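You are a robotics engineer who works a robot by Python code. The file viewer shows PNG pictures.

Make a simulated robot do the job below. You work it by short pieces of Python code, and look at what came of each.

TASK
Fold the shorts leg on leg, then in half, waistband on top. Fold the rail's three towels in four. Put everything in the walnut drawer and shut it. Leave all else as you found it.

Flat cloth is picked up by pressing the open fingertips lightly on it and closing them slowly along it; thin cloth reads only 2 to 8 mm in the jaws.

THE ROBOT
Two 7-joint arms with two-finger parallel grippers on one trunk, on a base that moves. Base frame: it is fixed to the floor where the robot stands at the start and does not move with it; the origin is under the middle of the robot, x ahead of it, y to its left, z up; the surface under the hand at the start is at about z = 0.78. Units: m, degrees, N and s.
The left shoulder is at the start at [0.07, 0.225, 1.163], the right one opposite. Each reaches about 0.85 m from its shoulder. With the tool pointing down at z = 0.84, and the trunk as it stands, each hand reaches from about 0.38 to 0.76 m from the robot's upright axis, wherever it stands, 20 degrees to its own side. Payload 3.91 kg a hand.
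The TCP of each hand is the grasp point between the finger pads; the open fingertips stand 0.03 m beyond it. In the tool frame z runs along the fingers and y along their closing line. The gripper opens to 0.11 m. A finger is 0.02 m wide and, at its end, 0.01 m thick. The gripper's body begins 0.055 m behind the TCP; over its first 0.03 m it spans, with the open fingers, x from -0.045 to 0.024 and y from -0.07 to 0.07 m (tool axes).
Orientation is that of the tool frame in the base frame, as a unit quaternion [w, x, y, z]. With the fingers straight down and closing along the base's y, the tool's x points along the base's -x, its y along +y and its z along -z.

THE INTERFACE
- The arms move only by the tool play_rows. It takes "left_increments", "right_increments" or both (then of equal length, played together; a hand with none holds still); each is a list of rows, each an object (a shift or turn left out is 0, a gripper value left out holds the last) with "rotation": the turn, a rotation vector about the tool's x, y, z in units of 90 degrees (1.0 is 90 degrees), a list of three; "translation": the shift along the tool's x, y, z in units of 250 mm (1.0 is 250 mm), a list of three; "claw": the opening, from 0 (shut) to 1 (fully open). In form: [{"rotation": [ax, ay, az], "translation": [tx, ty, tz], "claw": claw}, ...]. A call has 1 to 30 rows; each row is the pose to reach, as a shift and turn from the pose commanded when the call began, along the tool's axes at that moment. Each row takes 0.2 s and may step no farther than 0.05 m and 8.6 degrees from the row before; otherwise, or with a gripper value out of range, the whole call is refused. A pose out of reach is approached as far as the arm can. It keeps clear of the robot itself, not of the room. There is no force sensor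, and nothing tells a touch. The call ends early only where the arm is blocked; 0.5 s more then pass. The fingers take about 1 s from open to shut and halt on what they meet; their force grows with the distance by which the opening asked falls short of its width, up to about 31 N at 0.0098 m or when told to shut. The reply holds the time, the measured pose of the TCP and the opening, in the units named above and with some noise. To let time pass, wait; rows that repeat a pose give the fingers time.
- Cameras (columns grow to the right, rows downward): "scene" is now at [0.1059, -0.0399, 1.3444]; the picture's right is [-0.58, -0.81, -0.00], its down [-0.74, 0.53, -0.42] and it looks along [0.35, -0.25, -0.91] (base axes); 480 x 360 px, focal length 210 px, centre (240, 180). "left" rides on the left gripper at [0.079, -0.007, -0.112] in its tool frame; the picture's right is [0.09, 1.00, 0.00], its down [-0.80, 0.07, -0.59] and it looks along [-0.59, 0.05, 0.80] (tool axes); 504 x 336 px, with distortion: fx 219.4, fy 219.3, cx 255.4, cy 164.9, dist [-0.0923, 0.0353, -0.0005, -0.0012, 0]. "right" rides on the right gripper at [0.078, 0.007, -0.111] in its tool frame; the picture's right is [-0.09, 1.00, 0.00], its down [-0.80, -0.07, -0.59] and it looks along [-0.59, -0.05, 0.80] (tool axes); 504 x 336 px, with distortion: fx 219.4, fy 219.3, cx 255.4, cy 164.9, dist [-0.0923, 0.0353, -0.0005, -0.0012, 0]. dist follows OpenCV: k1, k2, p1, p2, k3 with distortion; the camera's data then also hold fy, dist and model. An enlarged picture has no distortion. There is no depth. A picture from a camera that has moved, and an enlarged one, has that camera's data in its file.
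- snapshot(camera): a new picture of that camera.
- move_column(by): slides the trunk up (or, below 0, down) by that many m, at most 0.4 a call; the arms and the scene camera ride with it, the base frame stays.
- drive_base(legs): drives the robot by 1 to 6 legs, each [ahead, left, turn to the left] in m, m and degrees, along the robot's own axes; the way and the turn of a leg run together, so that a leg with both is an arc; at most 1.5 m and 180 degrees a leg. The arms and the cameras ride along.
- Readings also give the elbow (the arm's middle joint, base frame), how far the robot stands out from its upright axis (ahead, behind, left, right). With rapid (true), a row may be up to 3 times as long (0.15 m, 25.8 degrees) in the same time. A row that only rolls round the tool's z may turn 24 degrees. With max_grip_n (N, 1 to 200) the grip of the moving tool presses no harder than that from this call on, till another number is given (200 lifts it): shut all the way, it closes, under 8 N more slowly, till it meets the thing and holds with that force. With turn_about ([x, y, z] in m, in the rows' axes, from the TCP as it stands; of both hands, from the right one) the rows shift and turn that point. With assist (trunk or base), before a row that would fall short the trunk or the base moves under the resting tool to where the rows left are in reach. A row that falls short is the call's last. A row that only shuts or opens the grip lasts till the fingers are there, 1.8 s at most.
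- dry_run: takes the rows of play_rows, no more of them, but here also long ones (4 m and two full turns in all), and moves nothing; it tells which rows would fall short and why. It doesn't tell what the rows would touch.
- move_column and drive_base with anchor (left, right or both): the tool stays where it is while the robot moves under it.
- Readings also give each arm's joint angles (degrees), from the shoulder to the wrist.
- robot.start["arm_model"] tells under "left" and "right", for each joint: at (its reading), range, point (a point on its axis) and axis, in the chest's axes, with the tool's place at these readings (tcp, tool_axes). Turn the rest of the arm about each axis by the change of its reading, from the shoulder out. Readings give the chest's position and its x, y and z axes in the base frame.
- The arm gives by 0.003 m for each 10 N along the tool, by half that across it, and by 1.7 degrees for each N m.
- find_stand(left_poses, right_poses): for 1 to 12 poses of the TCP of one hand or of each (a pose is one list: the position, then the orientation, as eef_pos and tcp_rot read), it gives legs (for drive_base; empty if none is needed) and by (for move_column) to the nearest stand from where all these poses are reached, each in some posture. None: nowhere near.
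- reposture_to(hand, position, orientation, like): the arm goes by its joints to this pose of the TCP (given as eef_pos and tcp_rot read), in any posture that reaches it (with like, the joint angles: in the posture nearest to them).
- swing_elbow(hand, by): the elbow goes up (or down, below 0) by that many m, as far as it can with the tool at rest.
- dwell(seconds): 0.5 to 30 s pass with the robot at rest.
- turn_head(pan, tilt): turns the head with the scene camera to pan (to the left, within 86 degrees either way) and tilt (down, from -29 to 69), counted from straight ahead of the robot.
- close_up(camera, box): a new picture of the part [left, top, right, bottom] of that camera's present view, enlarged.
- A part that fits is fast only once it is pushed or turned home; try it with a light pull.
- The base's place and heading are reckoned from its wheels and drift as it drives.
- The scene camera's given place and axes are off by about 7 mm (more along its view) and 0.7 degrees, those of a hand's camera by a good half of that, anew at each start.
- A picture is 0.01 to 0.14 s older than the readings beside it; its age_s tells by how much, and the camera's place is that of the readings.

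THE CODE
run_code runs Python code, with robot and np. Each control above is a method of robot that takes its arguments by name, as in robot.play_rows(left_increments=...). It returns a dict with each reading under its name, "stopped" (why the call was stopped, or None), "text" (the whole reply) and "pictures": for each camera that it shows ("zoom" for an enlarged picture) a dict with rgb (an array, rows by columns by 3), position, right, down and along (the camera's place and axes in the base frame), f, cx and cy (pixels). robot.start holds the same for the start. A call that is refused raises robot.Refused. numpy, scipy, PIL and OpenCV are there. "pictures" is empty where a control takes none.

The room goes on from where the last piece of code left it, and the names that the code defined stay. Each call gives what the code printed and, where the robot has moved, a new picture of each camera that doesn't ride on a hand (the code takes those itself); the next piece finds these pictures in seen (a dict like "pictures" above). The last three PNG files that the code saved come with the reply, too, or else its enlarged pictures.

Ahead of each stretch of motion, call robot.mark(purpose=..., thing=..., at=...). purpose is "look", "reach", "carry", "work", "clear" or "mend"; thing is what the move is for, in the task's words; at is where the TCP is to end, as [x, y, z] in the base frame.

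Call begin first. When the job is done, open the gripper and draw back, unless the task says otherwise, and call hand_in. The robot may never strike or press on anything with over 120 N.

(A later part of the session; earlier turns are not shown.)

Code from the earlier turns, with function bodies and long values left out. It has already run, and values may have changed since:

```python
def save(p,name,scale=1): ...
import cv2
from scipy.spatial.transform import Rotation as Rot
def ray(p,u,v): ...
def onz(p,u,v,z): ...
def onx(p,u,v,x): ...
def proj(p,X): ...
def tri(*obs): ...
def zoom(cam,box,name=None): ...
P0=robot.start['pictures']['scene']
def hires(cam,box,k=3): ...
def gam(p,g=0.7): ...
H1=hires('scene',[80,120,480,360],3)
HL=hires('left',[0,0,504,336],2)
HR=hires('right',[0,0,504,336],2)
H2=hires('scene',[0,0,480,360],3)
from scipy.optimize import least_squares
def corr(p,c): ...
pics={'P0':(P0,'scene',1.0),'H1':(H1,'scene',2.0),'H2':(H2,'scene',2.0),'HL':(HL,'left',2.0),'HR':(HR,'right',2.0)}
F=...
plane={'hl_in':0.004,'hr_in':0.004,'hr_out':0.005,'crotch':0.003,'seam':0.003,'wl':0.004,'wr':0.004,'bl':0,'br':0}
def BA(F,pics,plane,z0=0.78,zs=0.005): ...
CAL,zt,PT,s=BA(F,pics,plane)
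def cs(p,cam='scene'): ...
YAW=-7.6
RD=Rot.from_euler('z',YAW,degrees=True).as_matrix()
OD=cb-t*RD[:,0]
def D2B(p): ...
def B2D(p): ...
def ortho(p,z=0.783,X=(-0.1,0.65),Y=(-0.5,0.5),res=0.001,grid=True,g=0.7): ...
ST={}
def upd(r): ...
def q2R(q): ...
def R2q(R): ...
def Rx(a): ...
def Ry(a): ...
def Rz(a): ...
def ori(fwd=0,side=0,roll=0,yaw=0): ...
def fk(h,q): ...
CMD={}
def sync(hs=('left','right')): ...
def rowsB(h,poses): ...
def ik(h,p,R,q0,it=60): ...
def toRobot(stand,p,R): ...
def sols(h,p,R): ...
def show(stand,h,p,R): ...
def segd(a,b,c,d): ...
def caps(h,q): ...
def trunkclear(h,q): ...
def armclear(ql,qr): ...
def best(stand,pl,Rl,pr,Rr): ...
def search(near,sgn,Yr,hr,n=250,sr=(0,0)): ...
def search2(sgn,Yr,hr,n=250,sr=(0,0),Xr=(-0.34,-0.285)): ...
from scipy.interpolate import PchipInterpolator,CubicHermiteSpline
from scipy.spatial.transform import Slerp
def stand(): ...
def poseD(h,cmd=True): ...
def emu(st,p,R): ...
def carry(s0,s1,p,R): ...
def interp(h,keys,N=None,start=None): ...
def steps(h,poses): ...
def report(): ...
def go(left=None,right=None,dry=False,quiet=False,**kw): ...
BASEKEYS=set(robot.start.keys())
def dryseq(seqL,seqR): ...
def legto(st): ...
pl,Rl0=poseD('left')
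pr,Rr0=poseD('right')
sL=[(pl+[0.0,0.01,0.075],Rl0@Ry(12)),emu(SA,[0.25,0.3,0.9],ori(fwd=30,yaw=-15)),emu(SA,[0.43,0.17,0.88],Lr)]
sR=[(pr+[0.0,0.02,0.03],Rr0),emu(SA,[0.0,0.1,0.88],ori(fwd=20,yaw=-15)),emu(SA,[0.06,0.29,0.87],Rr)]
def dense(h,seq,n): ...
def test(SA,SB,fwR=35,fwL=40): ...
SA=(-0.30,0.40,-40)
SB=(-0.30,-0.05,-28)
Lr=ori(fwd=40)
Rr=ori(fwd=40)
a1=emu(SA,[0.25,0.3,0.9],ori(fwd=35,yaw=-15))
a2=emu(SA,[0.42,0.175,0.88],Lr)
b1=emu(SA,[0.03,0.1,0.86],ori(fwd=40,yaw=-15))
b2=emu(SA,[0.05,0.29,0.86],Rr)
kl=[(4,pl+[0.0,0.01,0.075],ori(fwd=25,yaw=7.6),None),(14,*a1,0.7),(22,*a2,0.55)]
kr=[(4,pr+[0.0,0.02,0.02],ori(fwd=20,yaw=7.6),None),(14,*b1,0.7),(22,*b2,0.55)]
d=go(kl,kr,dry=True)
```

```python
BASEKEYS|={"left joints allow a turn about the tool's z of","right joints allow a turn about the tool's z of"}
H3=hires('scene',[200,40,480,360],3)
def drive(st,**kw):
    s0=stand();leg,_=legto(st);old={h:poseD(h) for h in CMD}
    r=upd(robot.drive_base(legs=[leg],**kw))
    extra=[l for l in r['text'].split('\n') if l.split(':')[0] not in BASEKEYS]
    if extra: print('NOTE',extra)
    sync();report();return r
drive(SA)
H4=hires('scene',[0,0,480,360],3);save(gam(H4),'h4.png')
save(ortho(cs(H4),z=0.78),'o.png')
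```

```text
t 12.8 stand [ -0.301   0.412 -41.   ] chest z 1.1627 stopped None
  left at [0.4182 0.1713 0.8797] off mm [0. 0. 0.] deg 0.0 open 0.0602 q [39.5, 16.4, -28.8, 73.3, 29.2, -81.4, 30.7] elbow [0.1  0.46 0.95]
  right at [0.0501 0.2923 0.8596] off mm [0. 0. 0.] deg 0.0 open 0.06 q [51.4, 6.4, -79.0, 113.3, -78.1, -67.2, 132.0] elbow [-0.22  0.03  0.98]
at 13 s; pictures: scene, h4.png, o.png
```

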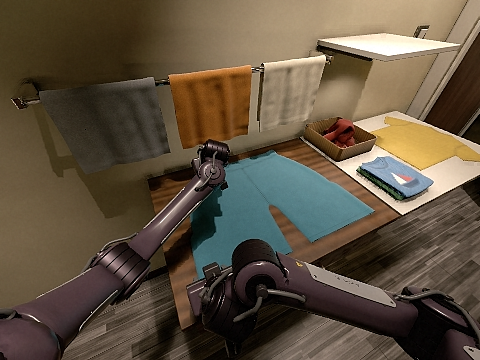

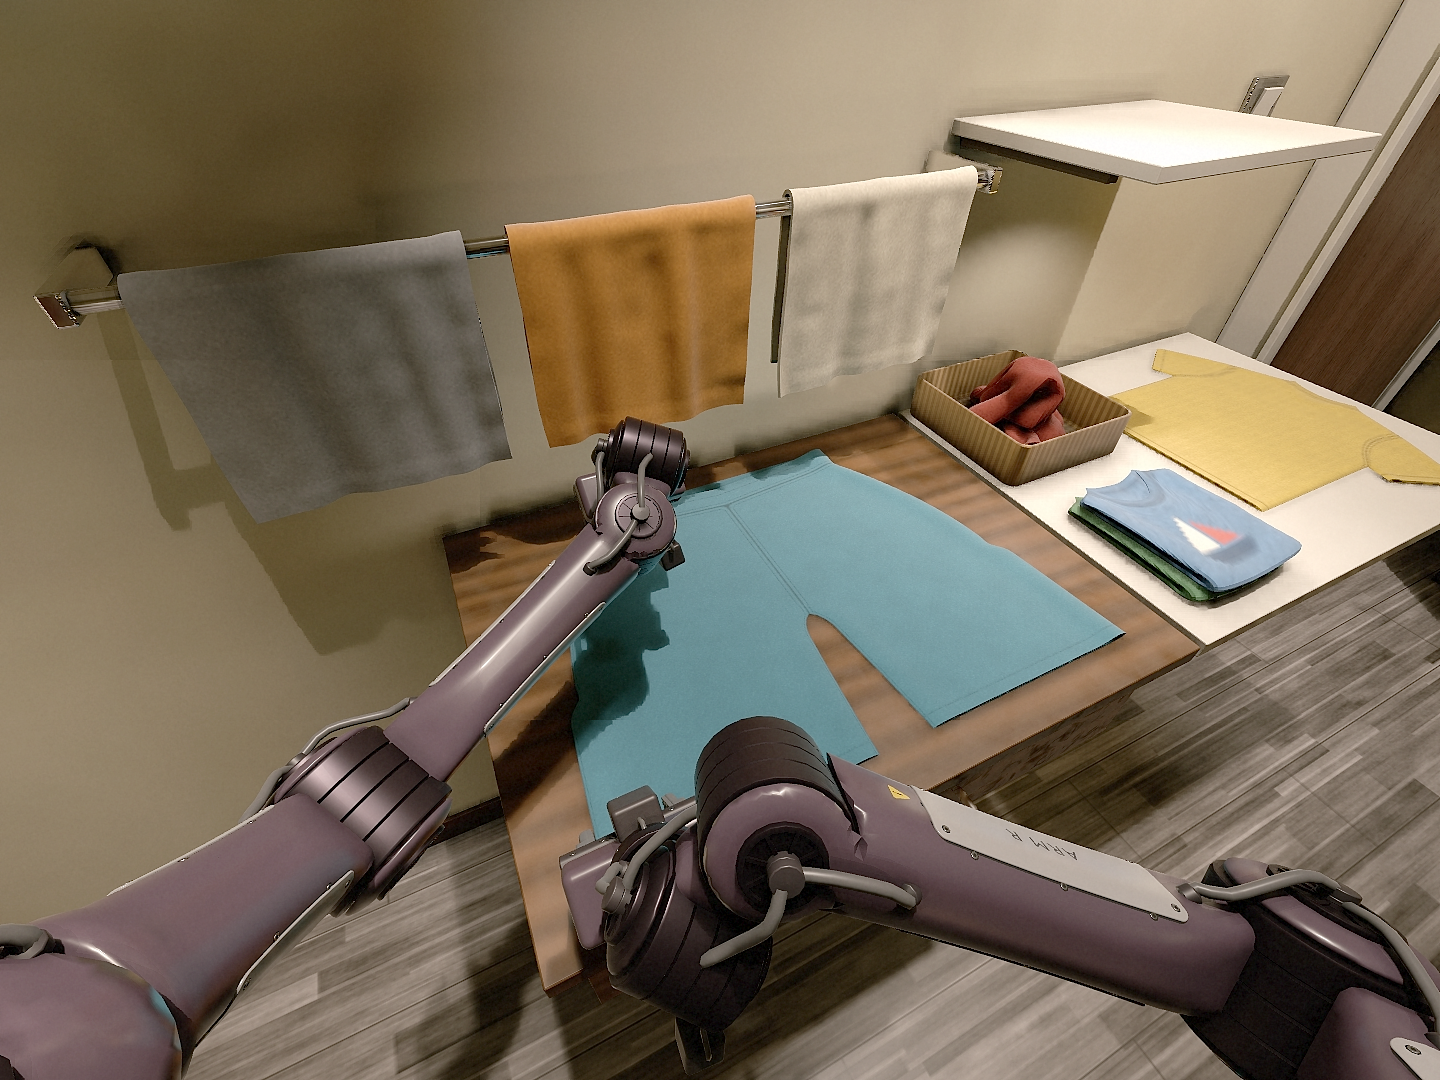

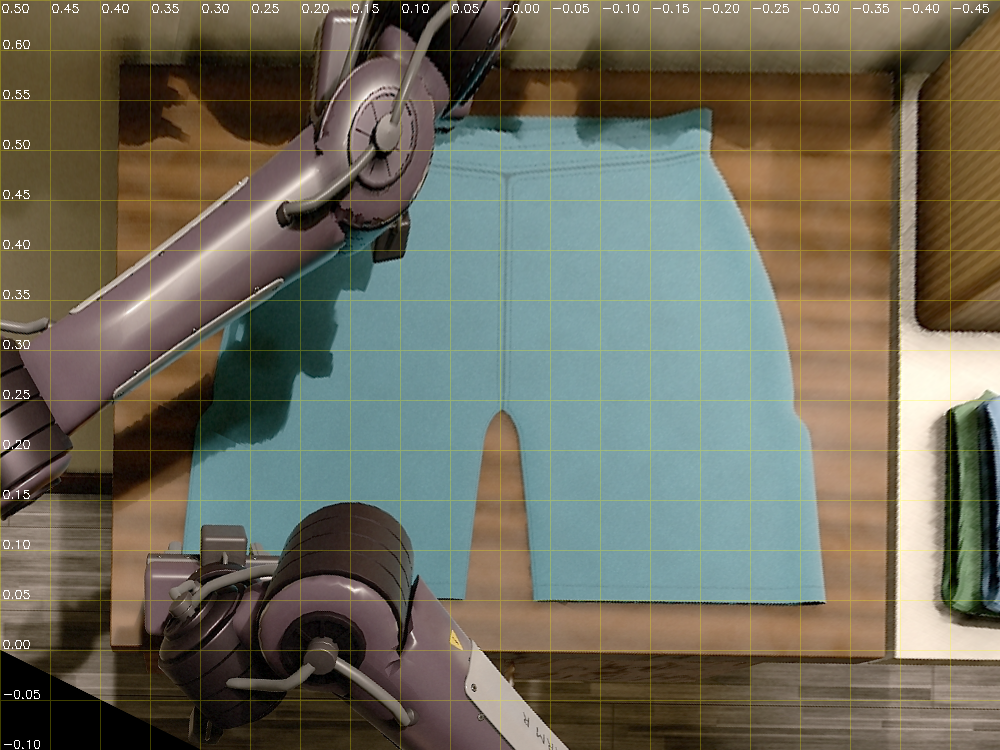

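```python
def toD(p,cam='scene'):
    q=corr(p,CAL[cam]);q['position']=B2D(q['position'])
    for a_ in('right','down','along'): q[a_]=RD.T@q[a_]
    return q
DP={'P0':toD(P0),'H1':toD(H1),'H2':toD(H2),'H3':toD(H3),'HL':toD(HL,'left'),'HR':toD(HR,'right')}
CORN={'bl':(0.585,0.386),'br':(0.585,-0.386),'fl':(0,0.386),'fr':(0,-0.386)}
def register(obs,truth=None):
    """obs: name -> (X,Y) as it appears in the present table frame"""
    global OD,RD,YAW
    T={**CORN,**(truth or {})}
    A=np.array([T[n][:2] for n in obs]);B=np.array([obs[n][:2] for n in obs]);ca,cb=A.mean(0),B.mean(0)
    H=(A-ca).T@(B-cb);th=np.degrees(np.arctan2(H[0,1]-H[1,0],H[0,0]+H[1,1]));M=Rz(th)
    t=cb-M[:2,:2]@ca;print('turn',round(th,2),'shift',t,'res',(A@M[:2,:2].T+t-B).ravel()*1000)
    OD=OD+RD@np.r_[t,0];YAW+=th;RD=Rz(YAW)
def opx(c,r): return (0.65-r/1000,0.5-c/1000)
c4=toD(H4)
register({n:onz(c4,*uv,0.78) for n,uv in dict(bl=(444,538),fl=(545,991),fr=(1200,651),br=(897,413)).items()})
DP['H4']=toD(H4)
def ortho(p,z=0.783,X=(-0.1,0.65),Y=(-0.5,0.5),res=0.001,grid=True,g=0.7,step=0.05):
    xs=np.arange(X[1],X[0],-res);ys=np.arange(Y[1],Y[0],-res)
    XX,YY=np.meshgrid(xs,ys,indexing='ij')
    Pn=np.stack([XX.ravel(),YY.ravel(),np.full(XX.size,z)],1)
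    uv=proj(p,Pn).astype(np.float32)
    uv[(Pn-p['position'])@p['along']<0.01]=-10
    uv=uv.reshape(len(xs),len(ys),2)
    im=cv2.remap(gam(p,g),uv[...,0],uv[...,1],cv2.INTER_LINEAR)
    if grid:
        ov=im.copy()
        for x in np.arange(np.ceil(X[0]/step)*step,X[1]+1e-9,step):
            r=int(round((X[1]-x)/res));cv2.line(ov,(0,r),(im.shape[1],r),(255,255,0),1)
            for i_ in(im,ov): cv2.putText(i_,'%.2f'%x,(2,r-2),0,0.4,(255,255,255),1)
        for y in np.arange(np.ceil(Y[0]/step)*step,Y[1]+1e-9,step):
            c=int(round((Y[1]-y)/res));cv2.line(ov,(c,0),(c,im.shape[0]),(255,255,0),1)
            for i_ in(im,ov): cv2.putText(i_,'%.2f'%y,(c+1,12),0,0.4,(255,255,255),1)
        im=cv2.addWeighted(im,0.75,ov,0.25,0)
    return im
T_={'g_bl':dict(H1=(122,294),H4=(259,523)),'g_br':dict(H1=(335,275),H2=(92,604),H4=(511,458)),'o_bl':dict(H1=(371,272),H2=(149,582),H4=(550,447)),'o_br':dict(H1=(565,260),H2=(405,491),H4=(743,403)),
'w_bl':dict(H1=(604,260),H2=(449,478),H4=(781,397)),'w_br':dict(H1=(775,241),H2=(612,409),H4=(926,358)),'g_tr':dict(H1=(321,90),H4=(459,231)),'o_tl':dict(H1=(360,88),H4=(506,225)),'o_tr':dict(H1=(581,81),H2=(337,281),H4=(753,196)),'w_tl':dict(H1=(618,78),H2=(385,271),H4=(788,190)),
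'w_back_bl':dict(H1=(601,226),H2=(432,443),H4=(773,362)),'sh1':dict(H1=(1003,93),H2=(737,226),H4=(1160,168)),'sh2':dict(H1=(814,27),H2=(583,188),H4=(955,119)),'wr':dict(H1=(657,317),H2=(529,518),H4=(818,449))}
for n,o in T_.items(): print(n,*tri(*[(DP[a_],*uv) for a_,uv in o.items()]))
report()
def hand(h,name=None,k=2,g=0.7):
    p=robot.snapshot(camera=h)['pictures'][h]
    if name: save(gam(p,g),name,k)
    return toD(p,h)
hl=hand('left','l.png');hr=hand('right','r.png')
```

```text
turn -1.14 shift [-0.0048  0.0031] res [ 4.2695 -0.667  -1.1556 -0.2148 -2.3253 -3.8485 -0.7885  4.7302]
g_bl [0.4897 0.5413 0.9354] [0.0011, 0.0011]
g_br [0.4813 0.2787 0.9458] [0.0005, 0.0006, 0.001]
o_bl [0.4792 0.2329 0.9483] [0.0003, 0.0003, 0.0001]
o_br [ 0.4773 -0.022   0.9451] [0.0007, 0.0009, 0.0007]
w_bl [ 0.4675 -0.0732  0.9466] [0.0002, 0.001, 0.0008]
w_br [ 0.497  -0.3396  0.9372] [0.002, 0.003, 0.0022]
g_tr [0.488  0.2715 1.1888] [0.0002, 0.0002]
o_tl [0.4931 0.2283 1.1878] [0.0003, 0.0003]
o_tr [ 0.4869 -0.031   1.1874] [0.0004, 0.0005, 0.0003]
w_tl [ 0.5011 -0.0822  1.185 ] [0.0007, 0.0008, 0.0005]
w_back_bl [ 0.4955 -0.0744  0.9836] [0.0009, 0.0005, 0.0009]
sh1 [ 0.3014 -0.4048  1.2147] [0.003, 0.0021, 0.002]
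sh2 [ 0.6185 -0.4109  1.2151] [0.0006, 0.0007, 0.0013]
wr [ 0.5333 -0.1916  0.7912] [0.0016, 0.0015, 0.0007]
t 12.8 stand [ -0.304   0.403 -39.863] chest z 1.1627 stopped None
  left at [0.4196 0.1766 0.8797] off mm [0. 0. 0.] deg 0.0 open 0.0602 q [39.5, 16.4, -28.8, 73.3, 29.2, -81.4, 30.7] elbow [0.09 0.46 0.95]
  right at [0.0492 0.2902 0.8596] off mm [0. 0. 0.] deg 0.0 open 0.06 q [51.4, 6.4, -79.0, 113.3, -78.1, -67.2, 132.0] elbow [-0.22  0.02  0.98]
at 13 s; pictures: l.png, r.png
```

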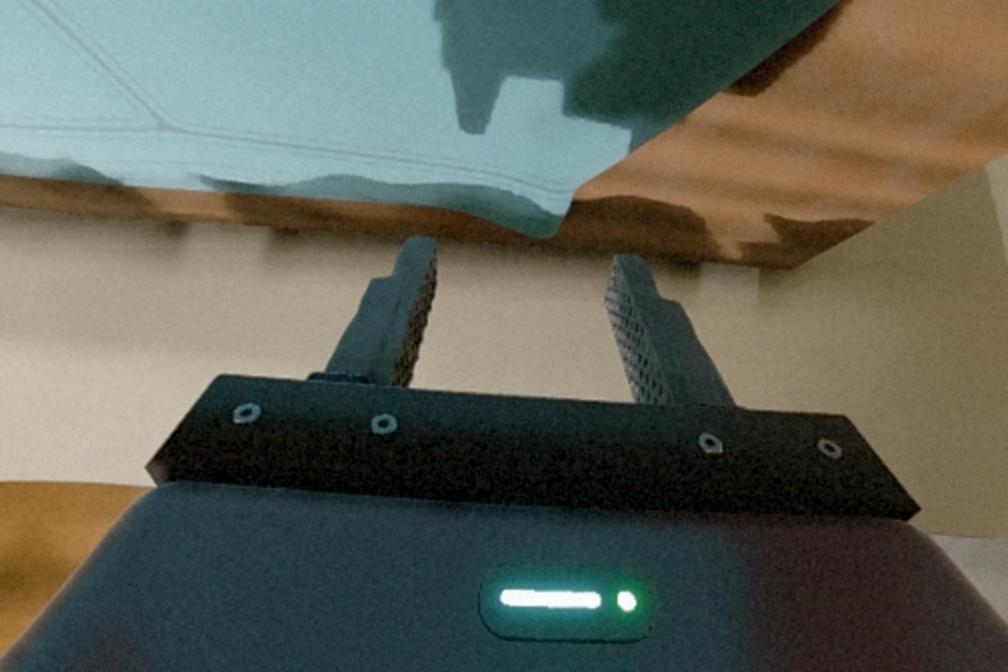

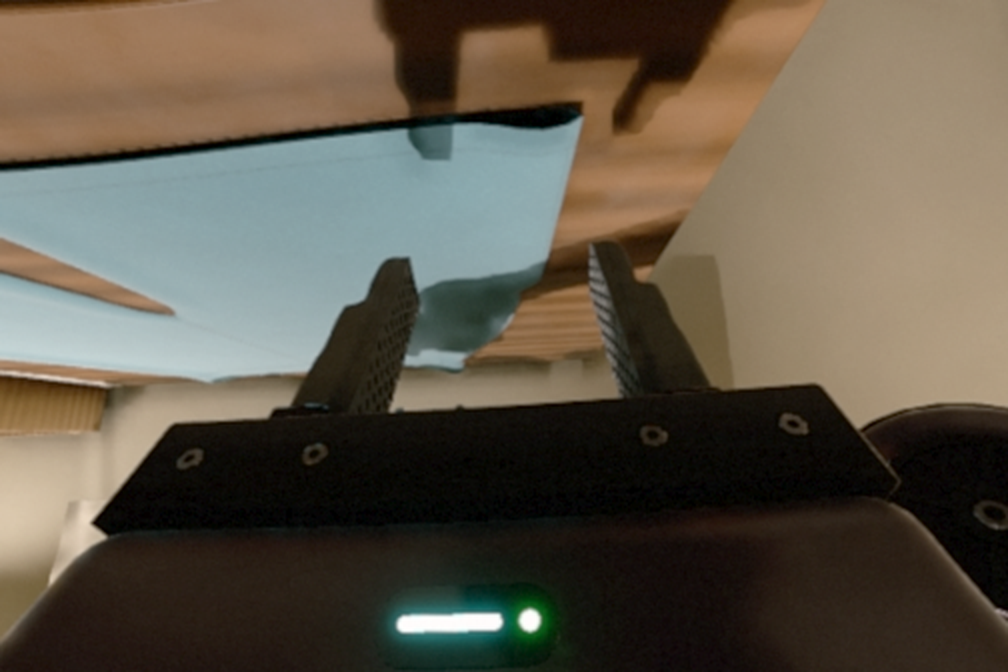

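```python
for z in(0.784,0.788,0.792):
    print(z,'hem',onz(hr,583/2,116/2,z),onz(hr,560/2,210/2,z),'waist',onz(hl,577/2,189/2,z),onz(hl,555/2,236/2,z),'seam',onz(hl,165/2,124/2,z))
print('table left edge',onz(hr,828/2,0,0.78),onz(hr,660/2,258/2,0.78),'bl',onz(hl,795/2,268/2,0.78))
print('seam tri',tri((hl,165/2,124/2),(DP['H4'],727,506),(DP['H1'],545,359)))
print('waist tri',tri((hl,577/2,189/2),(DP['H1'],403,360),(DP['H2'],254,662)))
for h,p in(('left',hl),('right',hr)):
    P_,R_=poseD(h,False);w=ST[h+'_opening']/2
    print(h,2*proj(p,[P_+R_@[sx*0.01,sy*w,0.03] for sy in(-1,1) for sx in(-1,1)]))
```

```text
0.784 hem [0.0506 0.3218 0.784 ] [0.1169 0.3166 0.784 ] waist [0.491  0.2124 0.784 ] [0.5493 0.2102 0.784 ] seam [0.4631 0.0123 0.784 ]
0.788 hem [0.0458 0.3209 0.788 ] [0.1097 0.3159 0.788 ] waist [0.4847 0.211  0.788 ] [0.5412 0.2089 0.788 ] seam [0.4577 0.0172 0.788 ]
0.792 hem [0.041  0.3201 0.792 ] [0.1024 0.3152 0.792 ] waist [0.4784 0.2097 0.792 ] [0.5331 0.2077 0.792 ] seam [0.4522 0.022  0.792 ]
table left edge [0.0153 0.3877 0.78  ] [0.1989 0.3886 0.78  ] bl [0.572  0.4002 0.78  ]
seam tri (array([ 0.4856, -0.0054,  0.7705]), [0.0025, 0.0015, 0.001])
waist tri (array([0.4706, 0.2016, 0.8041]), [0.0083, 0.0032, 0.0051])
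left [[428.7712 293.7091]
 [427.6295 246.1365]
 [584.1628 305.1362]
 [594.2121 259.3358]]
right [[428.453  307.8924]
 [417.4831 260.565 ]
 [588.3058 296.2052]
 [589.2303 247.1083]]
at 13 s; pictures: none, as the robot has not moved
```

```python
ZL=robot.close_up(camera='left',box=[168,70,336,182])['pictures']['zoom'];ZR=robot.close_up(camera='right',box=[168,70,336,182])['pictures']['zoom']
save(gam(ZL,0.55),'zl.png',2);save(gam(ZR,0.55),'zr.png',2)
RL=robot.snapshot(camera='left')['pictures']['left'];RR_=robot.snapshot(camera='right')['pictures']['right']
STA=dict(ST)
```

```text
at 13 s; pictures: zl.png, zr.png
```

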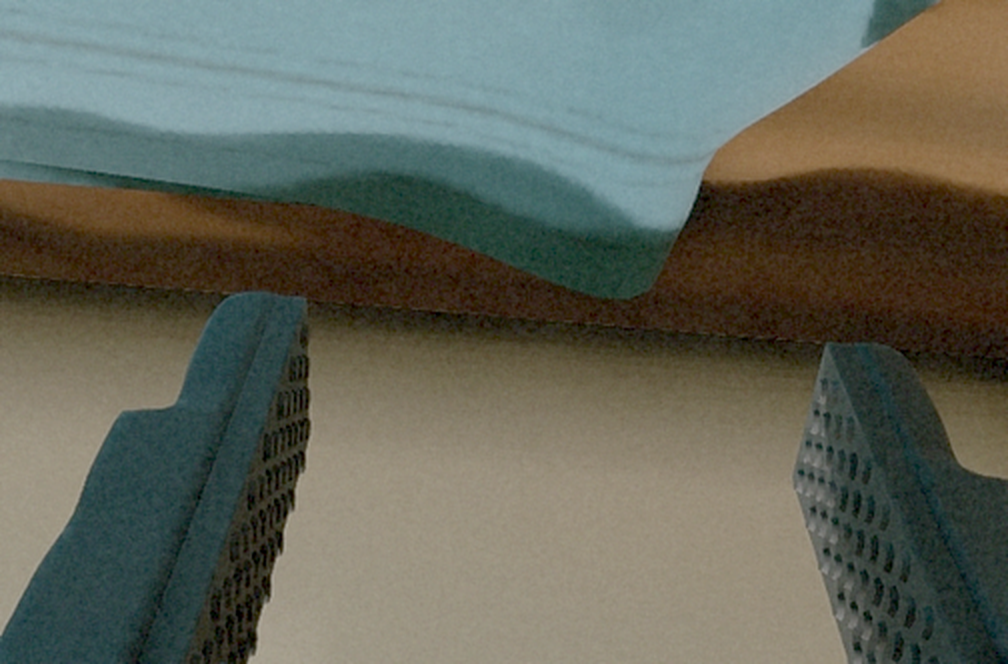

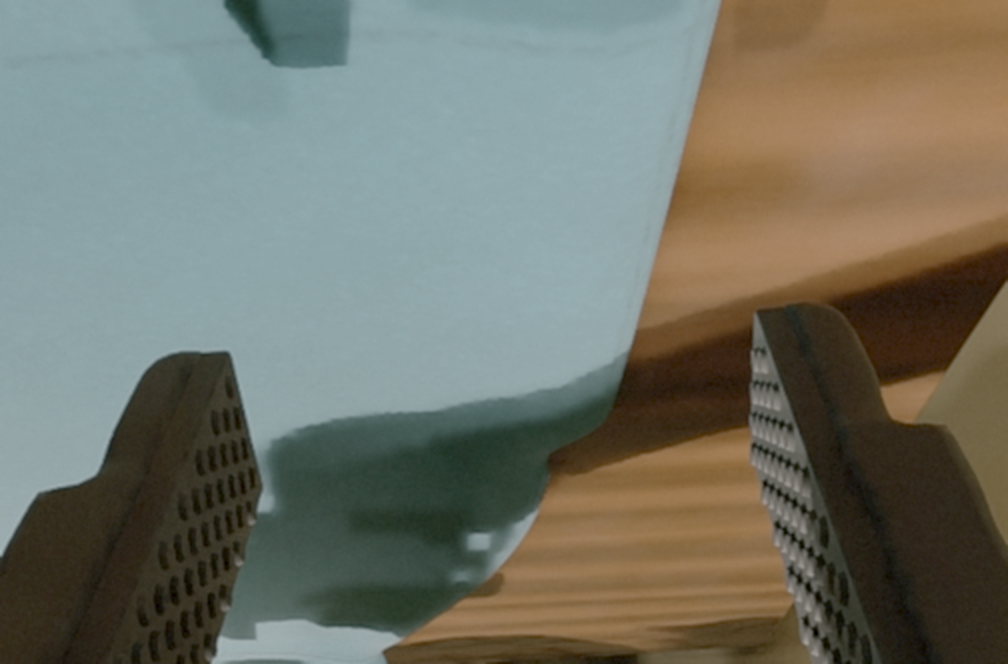

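```python
pics2=dict(pics);pics2.update(H4=(H4,'scene',2.0),RL=(RL,'left',1.0),RR=(RR_,'right',1.0),ZL=(ZL,'left',2.0),ZR=(ZR,'right',2.0))
F2={n:dict(o) for n,o in F.items()}
for n,o in T_.items(): F2.setdefault(n,{}).update(o)
for n,uv in dict(hl_in=(878,755),hr_in=(933,727),hr_out=(1125,634),crotch=(812,614),seam=(727,506),bl=(444,538),br=(897,413),wt=(1205,645)).items(): F2[n]['H4']=uv
F2['seam']['RL']=(165/2,124/2);F2['bl']['RL']=(795/2,268/2);F2['fl']=dict(H4=(545,991),P0=(297/2.5,555/2.5))
F2['crotch']['RR']=(175/2,314/2)
F2['wband']=dict(H1=(403,360),H2=(254,662),ZL=(713/2,152/2))
F2.pop('wl');F2.pop('wr')
plane2=dict(plane);plane2['fl']=0;plane2.pop('wl');plane2.pop('wr')
tips=[('left','ZL',[(1,-1,305,298),(1,1,827,343),(-1,-1,310,436),(-1,1,794,481)]),('right','ZR',[(1,-1,229,352),(1,1,755,311),(-1,-1,262,490),(-1,1,750,450)])]
moved={'H4','RL','RR','ZL','ZR'}
def shiftp(p,m):
    q=dict(p);M=Rz(np.degrees(m[2]));q['position']=M@p['position']+[m[0],m[1],0]
    for a_ in('right','down','along'): q[a_]=M@p[a_]
    return q
names=list(F2);X0=[]
for n in names:
    if n in plane2: a_=list(F2[n])[0];X0.append(onz(pics2[a_][0],*F2[n][a_],0.78))
    else: X0.append(tri(*[(pics2[a_][0],*uv) for a_,uv in F2[n].items()])[0])
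def res2(x):
    C={'scene':x[0:6],'left':x[6:12],'right':x[12:18]};zt=x[18];m=x[19:22];g=x[22:25];X=x[25:].reshape(-1,3)
    c0={a_:corr(p,C[c]) for a_,(p,c,s_) in pics2.items()}
    cp={a_:shiftp(p,m) if a_ in moved else p for a_,p in c0.items()}
    r=[x[0:3]/np.radians(0.5),x[3:6]/0.006,x[6:9]/np.radians(0.3),x[9:12]/0.003,x[12:15]/np.radians(0.3),x[15:18]/0.003,[(zt-0.78)/0.005],g/[0.001,0.002,0.001]]
    for i,n in enumerate(names):
        for a_,uv in F2[n].items(): r.append((proj(cp[a_],X[i])[0]-uv)/pics2[a_][2])
        if n in plane2: r.append([(X[i,2]-zt-plane2[n])/0.002])
    for h,a_,ob in tips:
        P_=np.array(STA[h+'_eef_pos']);R_=q2R(STA[h+'_tcp_rot'])
        for sx,sy,u,v in ob: r.append((proj(c0[a_],P_+R_@[sx*(0.01+g[0]),sy*(0.03+g[1]),0.03+g[2]])[0]-[u/2,v/2])/2)
    return np.concatenate(r)
s=least_squares(res2,np.r_[np.zeros(18),0.78,np.zeros(6),np.ravel(X0)],loss='soft_l1',x_scale=0.01);x=s.x
CAL={'scene':x[0:6],'left':x[6:12],'right':x[12:18]};PT=dict(zip(names,x[25:].reshape(-1,3)))
print({c:(np.degrees(v[:3]),v[3:]) for c,v in CAL.items()},'zt',x[18],'move',x[19:21],np.degrees(x[21]),'tip',x[22:25],np.sqrt(np.mean(s.fun**2)),np.abs(s.fun).max())
ey=((PT['bl']-PT['br']));ex=PT['bl']-PT['fl'];print(np.linalg.norm(ey),np.linalg.norm(ex),np.degrees(np.arctan2(ey[1],ey[0]))-90,np.degrees(np.arctan2(ex[1],ex[0])))
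Y0=(np.degrees(np.arctan2(ey[1],ey[0]))-90+np.degrees(np.arctan2(ex[1],ex[0])))/2;O0=(PT['bl']+PT['br'])/2-ex;O0[2]=0
YAW=Y0;RD=Rz(YAW);OD=O0
DP={'P0':toD(P0),'H1':toD(H1),'H2':toD(H2),'H3':toD(H3),'HL':toD(HL,'left'),'HR':toD(HR,'right')}
TD={n:B2D(v) for n,v in PT.items()}
for n,v in TD.items(): print(n,v)
Mi=Rz(-np.degrees(x[21]));OD=Mi@(O0-[x[19],x[20],0]);YAW=Y0-np.degrees(x[21]);RD=Rz(YAW)
DP['H4']=toD(H4);hl=toD(RL,'left');hr=toD(RR_,'right')
print('hem',onz(hr,583/2,116/2,0.785),onz(hr,560/2,210/2,0.785),'waist',onz(hl,577/2,189/2,0.787),onz(hl,555/2,236/2,0.795));report()
```

```text
{'scene': (array([0.0905, 0.2267, 0.0869]), array([0.0043, 0.0021, 0.0145])), 'left': (array([-0.1875, -0.248 , -0.154 ]), array([-0.0064,  0.0014,  0.0039])), 'right': (array([ 0.1545,  0.2327, -0.0001]), array([ 0.0028, -0.0015,  0.0037]))} zt 0.7802391618970793 move [ 0.0005 -0.0075] 0.7909923162169804 tip [-0.0003  0.0014  0.0001] 0.5598695486939761 2.5950757448165405
0.7717160799835532 0.5766365520352892 -7.1870324585731 -7.491956523804044
hl_in [0.0481 0.038  0.7835]
hr_in [ 0.0484 -0.0329  0.784 ]
hr_out [ 0.0476 -0.3168  0.7861]
crotch [ 0.2369 -0.001   0.7819]
seam [ 0.4671 -0.0013  0.7834]
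bl [0.5756 0.3843 0.7815]
br [ 0.5777 -0.3874  0.7804]
wt [-0.0032 -0.3912  0.7815]
o_bl [0.4672 0.2307 0.9527]
o_br [ 0.4645 -0.0207  0.9493]
w_bl [ 0.4565 -0.0723  0.9495]
g_br [0.4697 0.2763 0.9496]
o_tr [ 0.475  -0.0307  1.188 ]
w_tl [ 0.4887 -0.0813  1.1857]
sh1 [ 0.2827 -0.3894  1.2174]
sh2 [ 0.5961 -0.4005  1.2169]
sh3 [ 0.607  -0.8021  1.2158]
post_l [0.0166 0.0741 0.681 ]
post_r [ 0.0158 -0.0651  0.6808]
g_bl [0.4729 0.5328 0.9439]
w_br [ 0.4823 -0.3336  0.9418]
g_tr [0.4745 0.2685 1.1905]
o_tl [0.4797 0.226  1.1892]
w_back_bl [ 0.4831 -0.0731  0.9867]
fl [-0.001   0.3859  0.7802]
wband [0.4898 0.199  0.7875]
hem [0.0504 0.321  0.785 ] [0.1167 0.3151 0.785 ] waist [0.4905 0.1998 0.787 ] [0.5316 0.1948 0.795 ]
t 12.8 stand [ -0.305   0.404 -40.47 ] chest z 1.1627 stopped None
  left at [0.4163 0.1708 0.8797] off mm [0. 0. 0.] deg 0.0 open 0.0602 q [39.5, 16.4, -28.8, 73.3, 29.2, -81.4, 30.7] elbow [0.09 0.46 0.95]
  right at [0.047  0.2883 0.8596] off mm [0. 0. 0.] deg 0.0 open 0.06 q [51.4, 6.4, -79.0, 113.3, -78.1, -67.2, 132.0] elbow [-0.23  0.02  0.98]
at 13 s; pictures: none, as the robot has not moved
```

```python
CORN={'bl':(0.577,0.386),'br':(0.577,-0.386),'fl':(0,0.386),'fr':(0,-0.386)}
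go([(5,[0.487,0.174,0.83],Lr,None),(9,[0.493,0.174,0.808],Lr,None)],[(5,[0.068,0.292,0.83],Rr,None),(9,[0.07,0.292,0.808],Rr,None)])
hl=hand('left','l.png');hr=hand('right','r.png')
```

```text
t 15.0 stand [ -0.305   0.404 -40.47 ] chest z 1.1629 stopped None
  left at [0.4929 0.1732 0.8123] off mm [-0.1 -0.8  4.3] deg 0.8 open 0.06 q [47.4, 9.9, -19.3, 44.2, 19.6, -60.0, 32.8] elbow [0.1  0.41 0.98]
  right at [0.0697 0.2925 0.8111] off mm [-0.3  0.5  3.1] deg 0.7 open 0.06 q [57.7, 8.8, -93.0, 107.2, -48.3, -62.5, 115.1] elbow [-0.22  0.    1.  ]
at 15 s; pictures: scene, l.png, r.png
```

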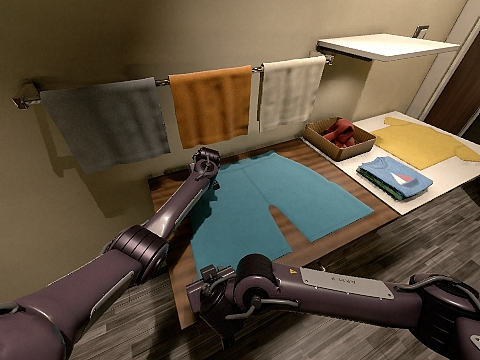

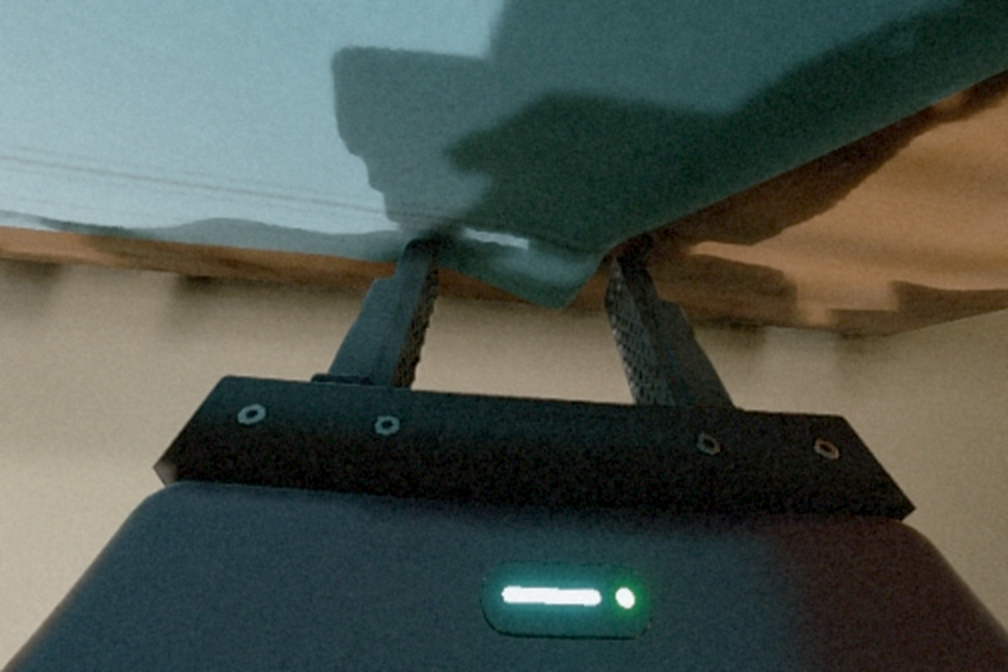

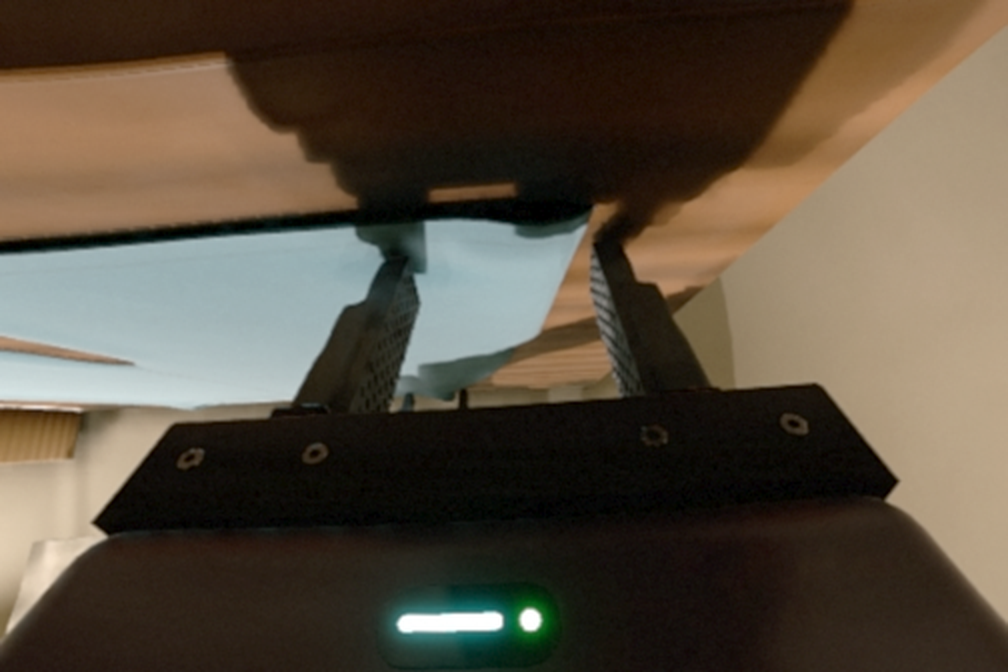

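```python
go([(2,[0.493,0.173,0.809],None,0.45),(11,[0.493,0.152,0.809],None,0.0),(14,None,None,0)],[(2,[0.07,0.291,0.8085],None,0.45),(11,[0.07,0.27,0.8085],None,0.0),(14,None,None,0)])
hl=hand('left','l.png');hr=hand('right','r.png')
```

```text
t 28.3 stand [ -0.305   0.404 -40.47 ] chest z 1.1628 stopped None
  left at [0.494  0.1522 0.8128] off mm [1.  0.2 3.8] deg 0.2 open 0.0073 q [52.3, 7.2, -21.0, 36.1, 19.5, -58.1, 34.2] elbow [0.1  0.39 0.99]
  right at [0.0706 0.27   0.8115] off mm [ 0.6 -0.   3. ] deg 0.5 open 0.008 q [60.1, 12.5, -93.8, 108.8, -46.3, -59.2, 114.2] elbow [-0.23 -0.02  1.01]
at 28 s; pictures: scene, l.png, r.png
```

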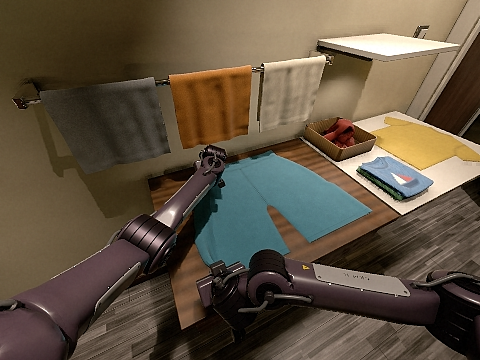

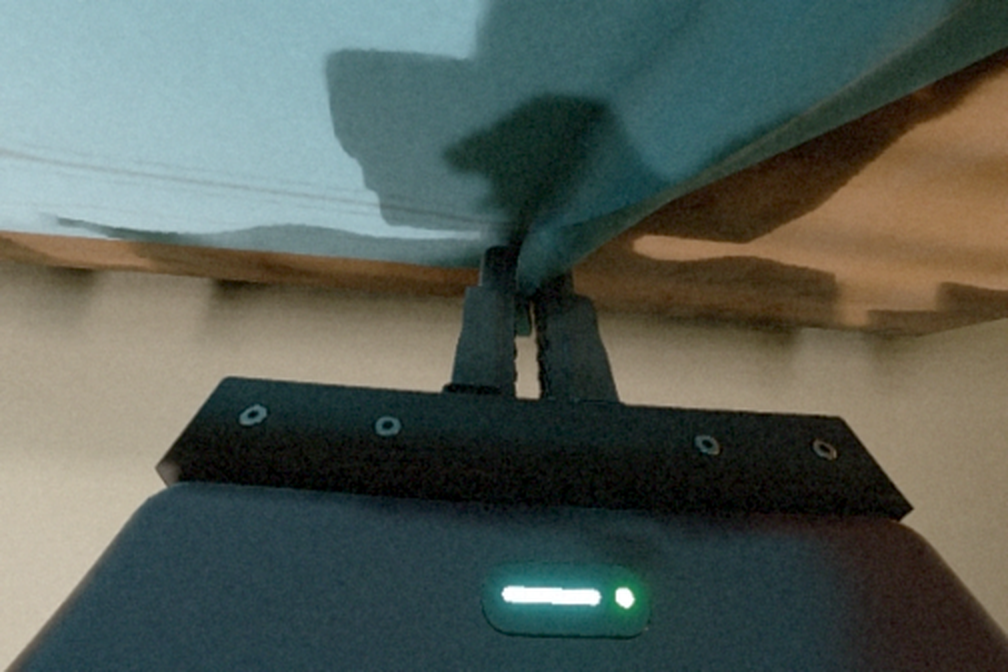

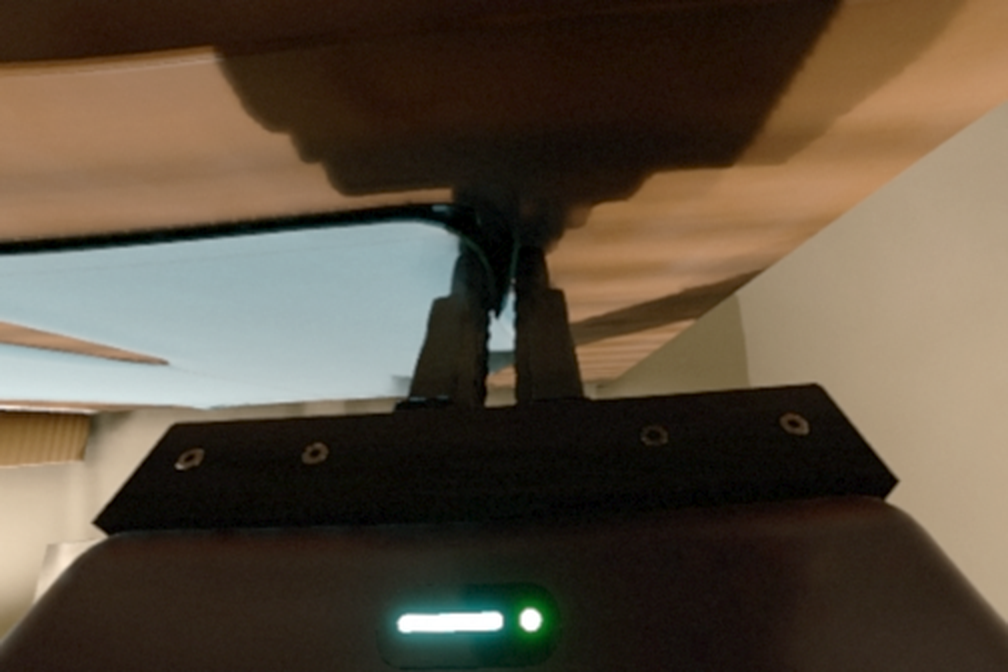

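```python
def scene(name=None,box=(0,0,480,360),k=3,g=0.7):
    p=hires('scene',list(box),k)
    if name: save(gam(p,g),name)
    return toD(p)
robot.mark(purpose='work',thing='shorts: fold leg on leg',at=[float(x) for x in D2B([0.493,-0.15,0.82])])
pl_,pr_=np.array([0.46,0.115,0.885]),np.array([0.06,0.17,0.955])
print(carry(stand(),SB,pl_,Lr)[0],carry(stand(),SB,pr_,Rr)[0])
kl=[(5,[0.487,0.145,0.84],None,None),(12,pl_,Lr,None)];kr=[(5,[0.068,0.245,0.87],None,None),(12,pr_,Rr,None)]
d=go(kl,kr,dry=True)
if 'every row' in d['text']: go(kl,kr)
S=scene('s.png');hl=hand('left','l.png');hr=hand('right','r.png')
```

```text
[ 0.5092 -0.1675  0.885 ] [ 0.1067 -0.2002  0.955 ]
{'left': (0.011, 0.0), 'right': (0.02, 0.0)} 12
every row is in reach
t 31.8 stand [ -0.305   0.404 -40.47 ] chest z 1.162 stopped None
  left at [0.4595 0.1151 0.8858] off mm [-0.5  0.1  0.8] deg 0.2 open 0.0067 q [53.4, 6.8, -26.8, 48.3, 25.7, -72.2, 31.4] elbow [0.1  0.38 1.  ]
  right at [0.0599 0.1707 0.9549] off mm [-0.1  0.7 -0.1] deg 0.1 open 0.0037 q [82.9, 25.2, -81.4, 122.4, -72.4, -34.9, 137.6] elbow [-0.26 -0.08  1.13]
at 32 s; pictures: scene, s.png, l.png, r.png
```

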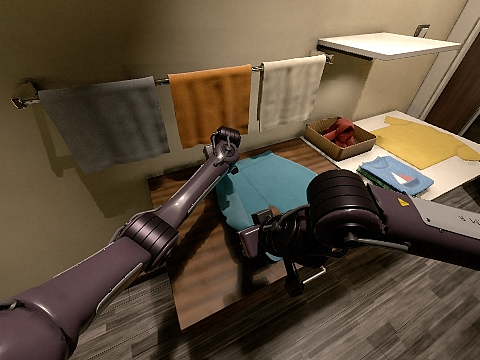

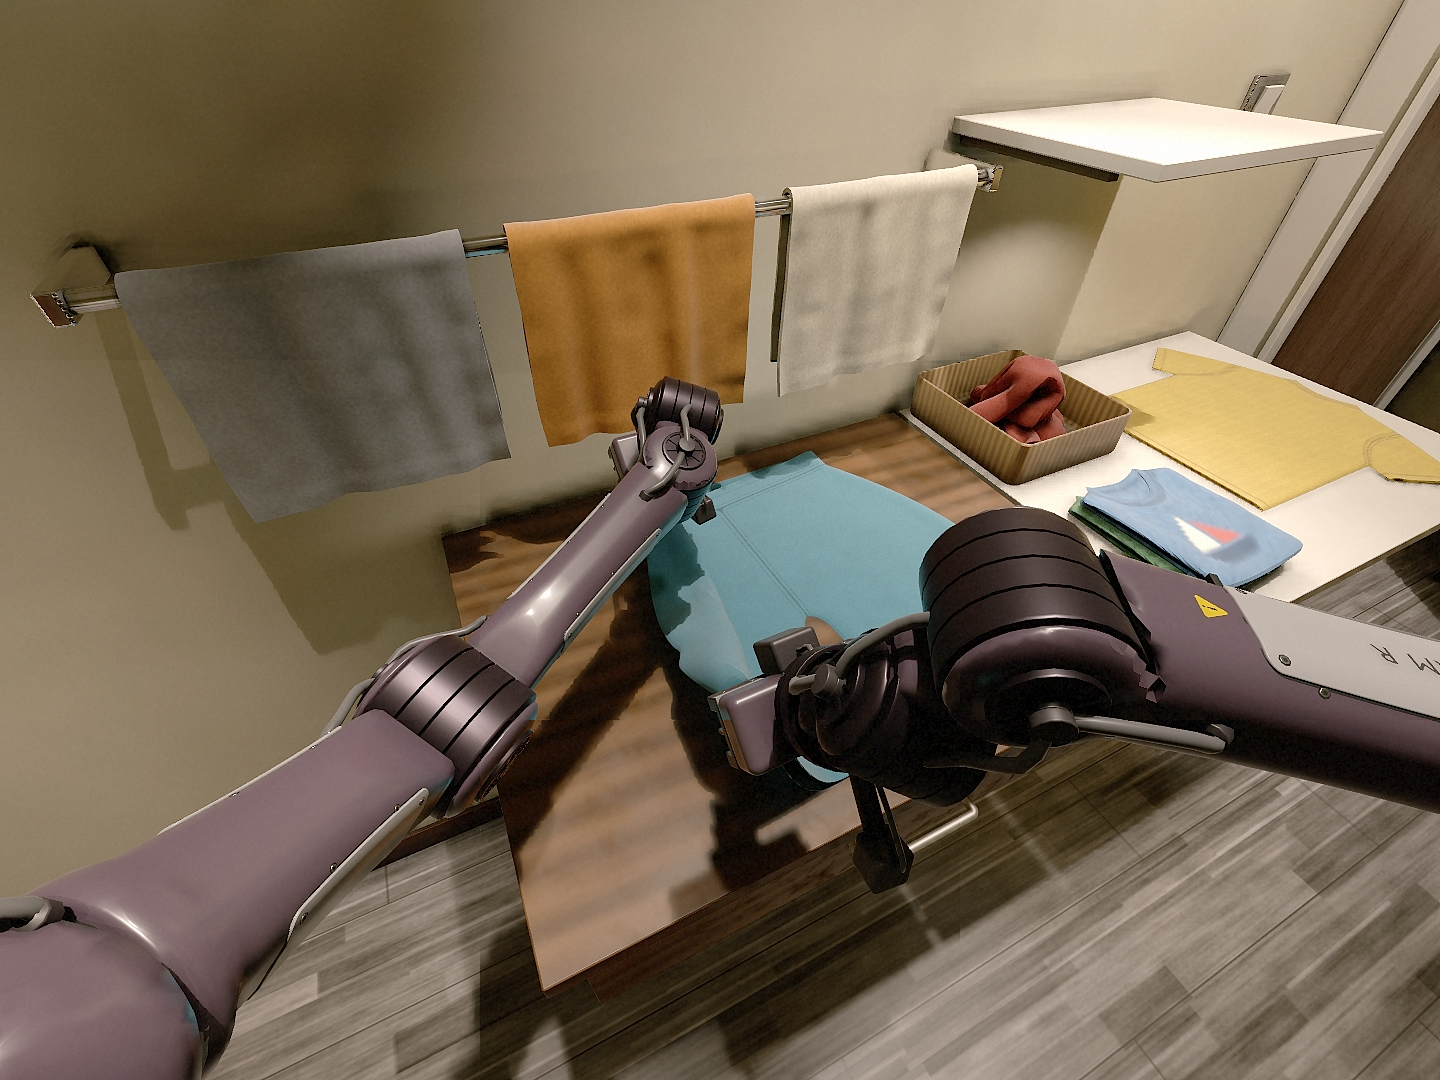

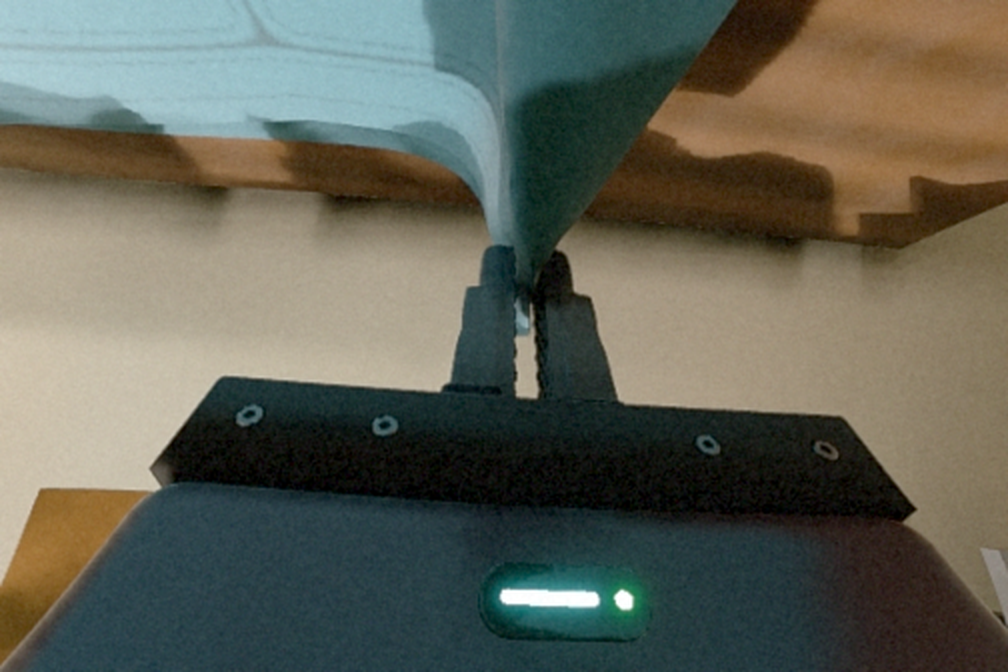

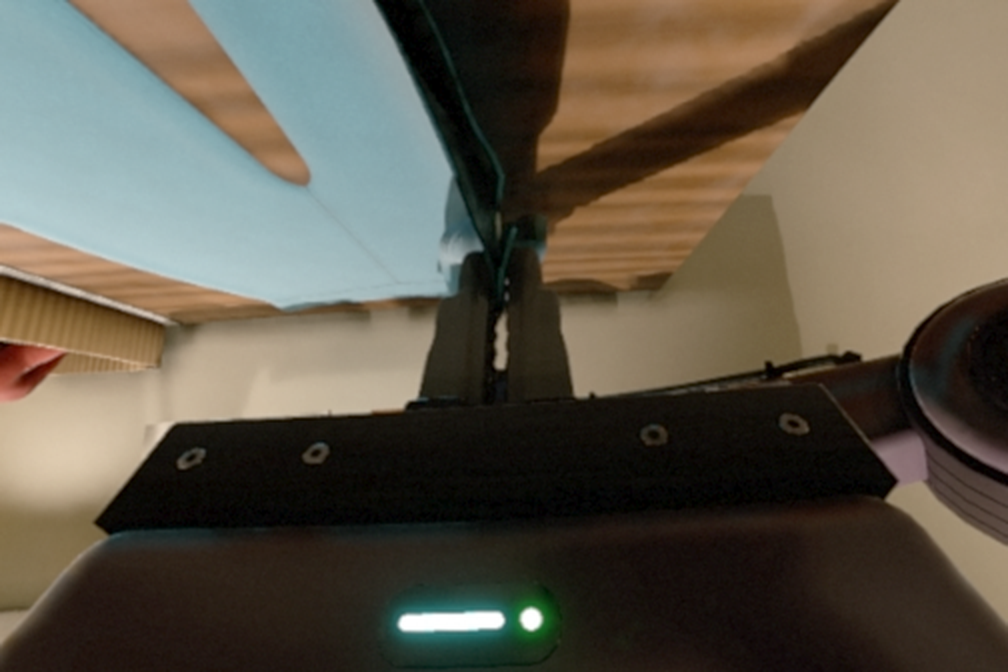

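```python
print('wr',onz(S,808,452,0.791),'was',onz(DP['H4'],818,449,0.791),'crotch',onz(S,808,616,0.782))
def pathdrive(st):
    s0=stand();leg,_=legto(st);out=[]
    for f in np.linspace(0,1,6):
        th=np.radians(leg[2])*f
        V=np.array([[np.sin(th),-(1-np.cos(th))],[1-np.cos(th),np.sin(th)]])/np.radians(leg[2]) if abs(leg[2])>1e-6 else np.eye(2)*f
        d=Rz(s0[2])[:2,:2]@V@leg[:2];s1=(s0[0]+d[0],s0[1]+d[1],s0[2]+leg[2]*f)
        print(np.round(s1,3),carry(s0,s1,*poseD('left'))[0],carry(s0,s1,*poseD('right'))[0])
for SB in [(-0.345,0.05,-28),(-0.33,0.09,-32),(-0.335,0.03,-29)]:
    pathdrive(SB)
    sL=[];sR=[]
    for a_,b_,sd in [([0.48,-0.11,0.86],[0.07,-0.2,0.89],15),([0.493,-0.15,0.818],[0.07,-0.27,0.818],30),([0.45,-0.22,0.86],[0.05,-0.35,0.87],35)]:
        sL.append(emu(SB,a_,ori(fwd=42,side=sd)));sR.append(emu(SB,b_,ori(fwd=40,side=sd)))
    dryseq(dense('left',sL,[4,4,4]),dense('right',sR,[4,4,4]))
```

```text
wr [ 0.5252 -0.1734  0.791 ] was [ 0.5271 -0.1937  0.791 ] crotch [0.2356 0.0037 0.782 ]
[ -0.305   0.404 -40.47 ] [0.46  0.115 0.885] [0.06  0.17  0.955]
[ -0.319   0.334 -37.976] [0.4577 0.0785 0.885 ] [0.0556 0.116  0.955 ]
[ -0.33    0.264 -35.482] [0.4569 0.0419 0.885 ] [0.0536 0.0619 0.955 ]
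[ -0.338   0.193 -32.988] [0.4577 0.0053 0.885 ] [0.054  0.0078 0.955 ]
[ -0.343   0.121 -30.494] [ 0.4602 -0.0312  0.885 ] [ 0.0567 -0.0463  0.955 ]
[ -0.345   0.05  -28.   ] [ 0.4642 -0.0675  0.885 ] [ 0.0617 -0.1002  0.955 ]
left hand would fall short: row 5, 6, 7, 8, 9, 10, 11, 12 (row 5: the arm is stretched; short by 0.012 m and 3.0 degrees; no clear posture reaches the last pose from here; it does with the base 0.2 m ahead and 0.0 to the left; with assist the robot looks for a place from which the rows are in reach)
[ -0.305   0.404 -40.47 ] [0.46  0.115 0.885] [0.06  0.17  0.955]
[ -0.313   0.342 -38.776] [0.4595 0.0752 0.885 ] [0.058  0.1183 0.955 ]
[ -0.32    0.279 -37.082] [0.4601 0.0354 0.885 ] [0.0575 0.0667 0.955 ]
[ -0.325   0.216 -35.388] [ 0.4619 -0.0044  0.885 ] [0.0586 0.015  0.955 ]
[ -0.329   0.153 -33.694] [ 0.4649 -0.0441  0.885 ] [ 0.0612 -0.0367  0.955 ]
[ -0.33   0.09 -32.  ] [ 0.469  -0.0837  0.885 ] [ 0.0653 -0.0882  0.955 ]
left hand would fall short: row 5, 6, 7, 8, 9, 10, 11, 12 (row 5: the arm is stretched; short by 0.009 m and 2.0 degrees; no clear posture reaches the last pose from here; it does with the base 0.2 m ahead and 0.0 to the left; with assist the robot looks for a place from which the rows are in reach)
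[ -0.305   0.404 -40.47 ] [0.46  0.115 0.885] [0.06  0.17  0.955]
[ -0.317   0.33  -38.176] [0.4589 0.0716 0.885 ] [0.057  0.1105 0.955 ]
[ -0.326   0.255 -35.882] [0.4596 0.0281 0.885 ] [0.0565 0.0509 0.955 ]
[ -0.332   0.18  -33.588] [ 0.462  -0.0153  0.885 ] [ 0.0583 -0.0086  0.955 ]
[ -0.335   0.105 -31.294] [ 0.4661 -0.0586  0.885 ] [ 0.0625 -0.068   0.955 ]
[ -0.335   0.03  -29.   ] [ 0.472  -0.1016  0.885 ] [ 0.0691 -0.1273  0.955 ]
left hand would fall short: row 6, 7, 8, 9, 10, 11, 12 (row 6: the arm is stretched; short by 0.007 m and 1.0 degrees; no clear posture reaches the last pose from here; it does with the base 0.1 m ahead and 0.0 to the left and the trunk moved by -0.15; with assist the robot looks for a place from which the rows are in reach)
at 32 s; pictures: scene
```

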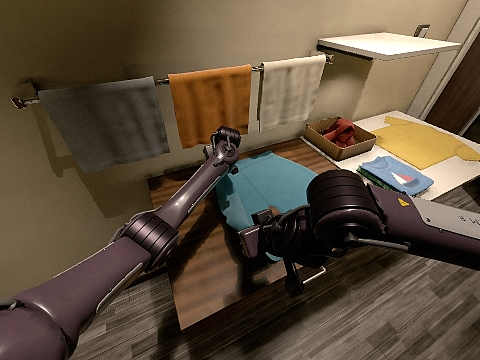

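```python
for SB in [(-0.32,0.0,-27),(-0.325,0.0,-26),(-0.33,-0.03,-24),(-0.32,-0.05,-21),(-0.32,0.02,-29)]:
    s0=stand();print(SB,carry(s0,SB,*poseD('left'))[0],carry(s0,SB,*poseD('right'))[0])
    for sd,fw in((15,45),(25,50)):
        sL=[];sR=[]
        for a_,b_,f_ in [([0.485,-0.115,0.86],[0.07,-0.2,0.89],0.5),([0.488,-0.145,0.818],[0.07,-0.27,0.818],1),([0.43,-0.2,0.85],[0.05,-0.35,0.87],1)]:
            sL.append(emu(SB,a_,ori(fwd=fw,side=sd*f_)));sR.append(emu(SB,b_,ori(fwd=40,side=30*f_)))
        print(sd,fw,end=' ');dryseq(dense('left',sL,[4,4,4]),dense('right',sR,[4,4,4]))
```

```text
(-0.32, 0.0, -27) [ 0.4911 -0.1034  0.885 ] [ 0.0893 -0.1431  0.955 ]
15 45 every row is in reach
25 50 every row is in reach
(-0.325, 0.0, -26) [ 0.4878 -0.0892  0.885 ] [ 0.0867 -0.1359  0.955 ]
15 45 every row is in reach
25 50 every row is in reach
(-0.33, -0.03, -24) [ 0.4854 -0.0908  0.885 ] [ 0.0862 -0.1514  0.955 ]
15 45 every row is in reach
25 50 every row is in reach
(-0.32, -0.05, -21) [ 0.4975 -0.068   0.885 ] [ 0.102  -0.1495  0.955 ]
15 45 every row is in reach
25 50 every row is in reach
(-0.32, 0.02, -29) [ 0.487  -0.1116  0.885 ] [ 0.0841 -0.1373  0.955 ]
15 45 every row is in reach
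25 50 every row is in reach
at 32 s; pictures: scene
```

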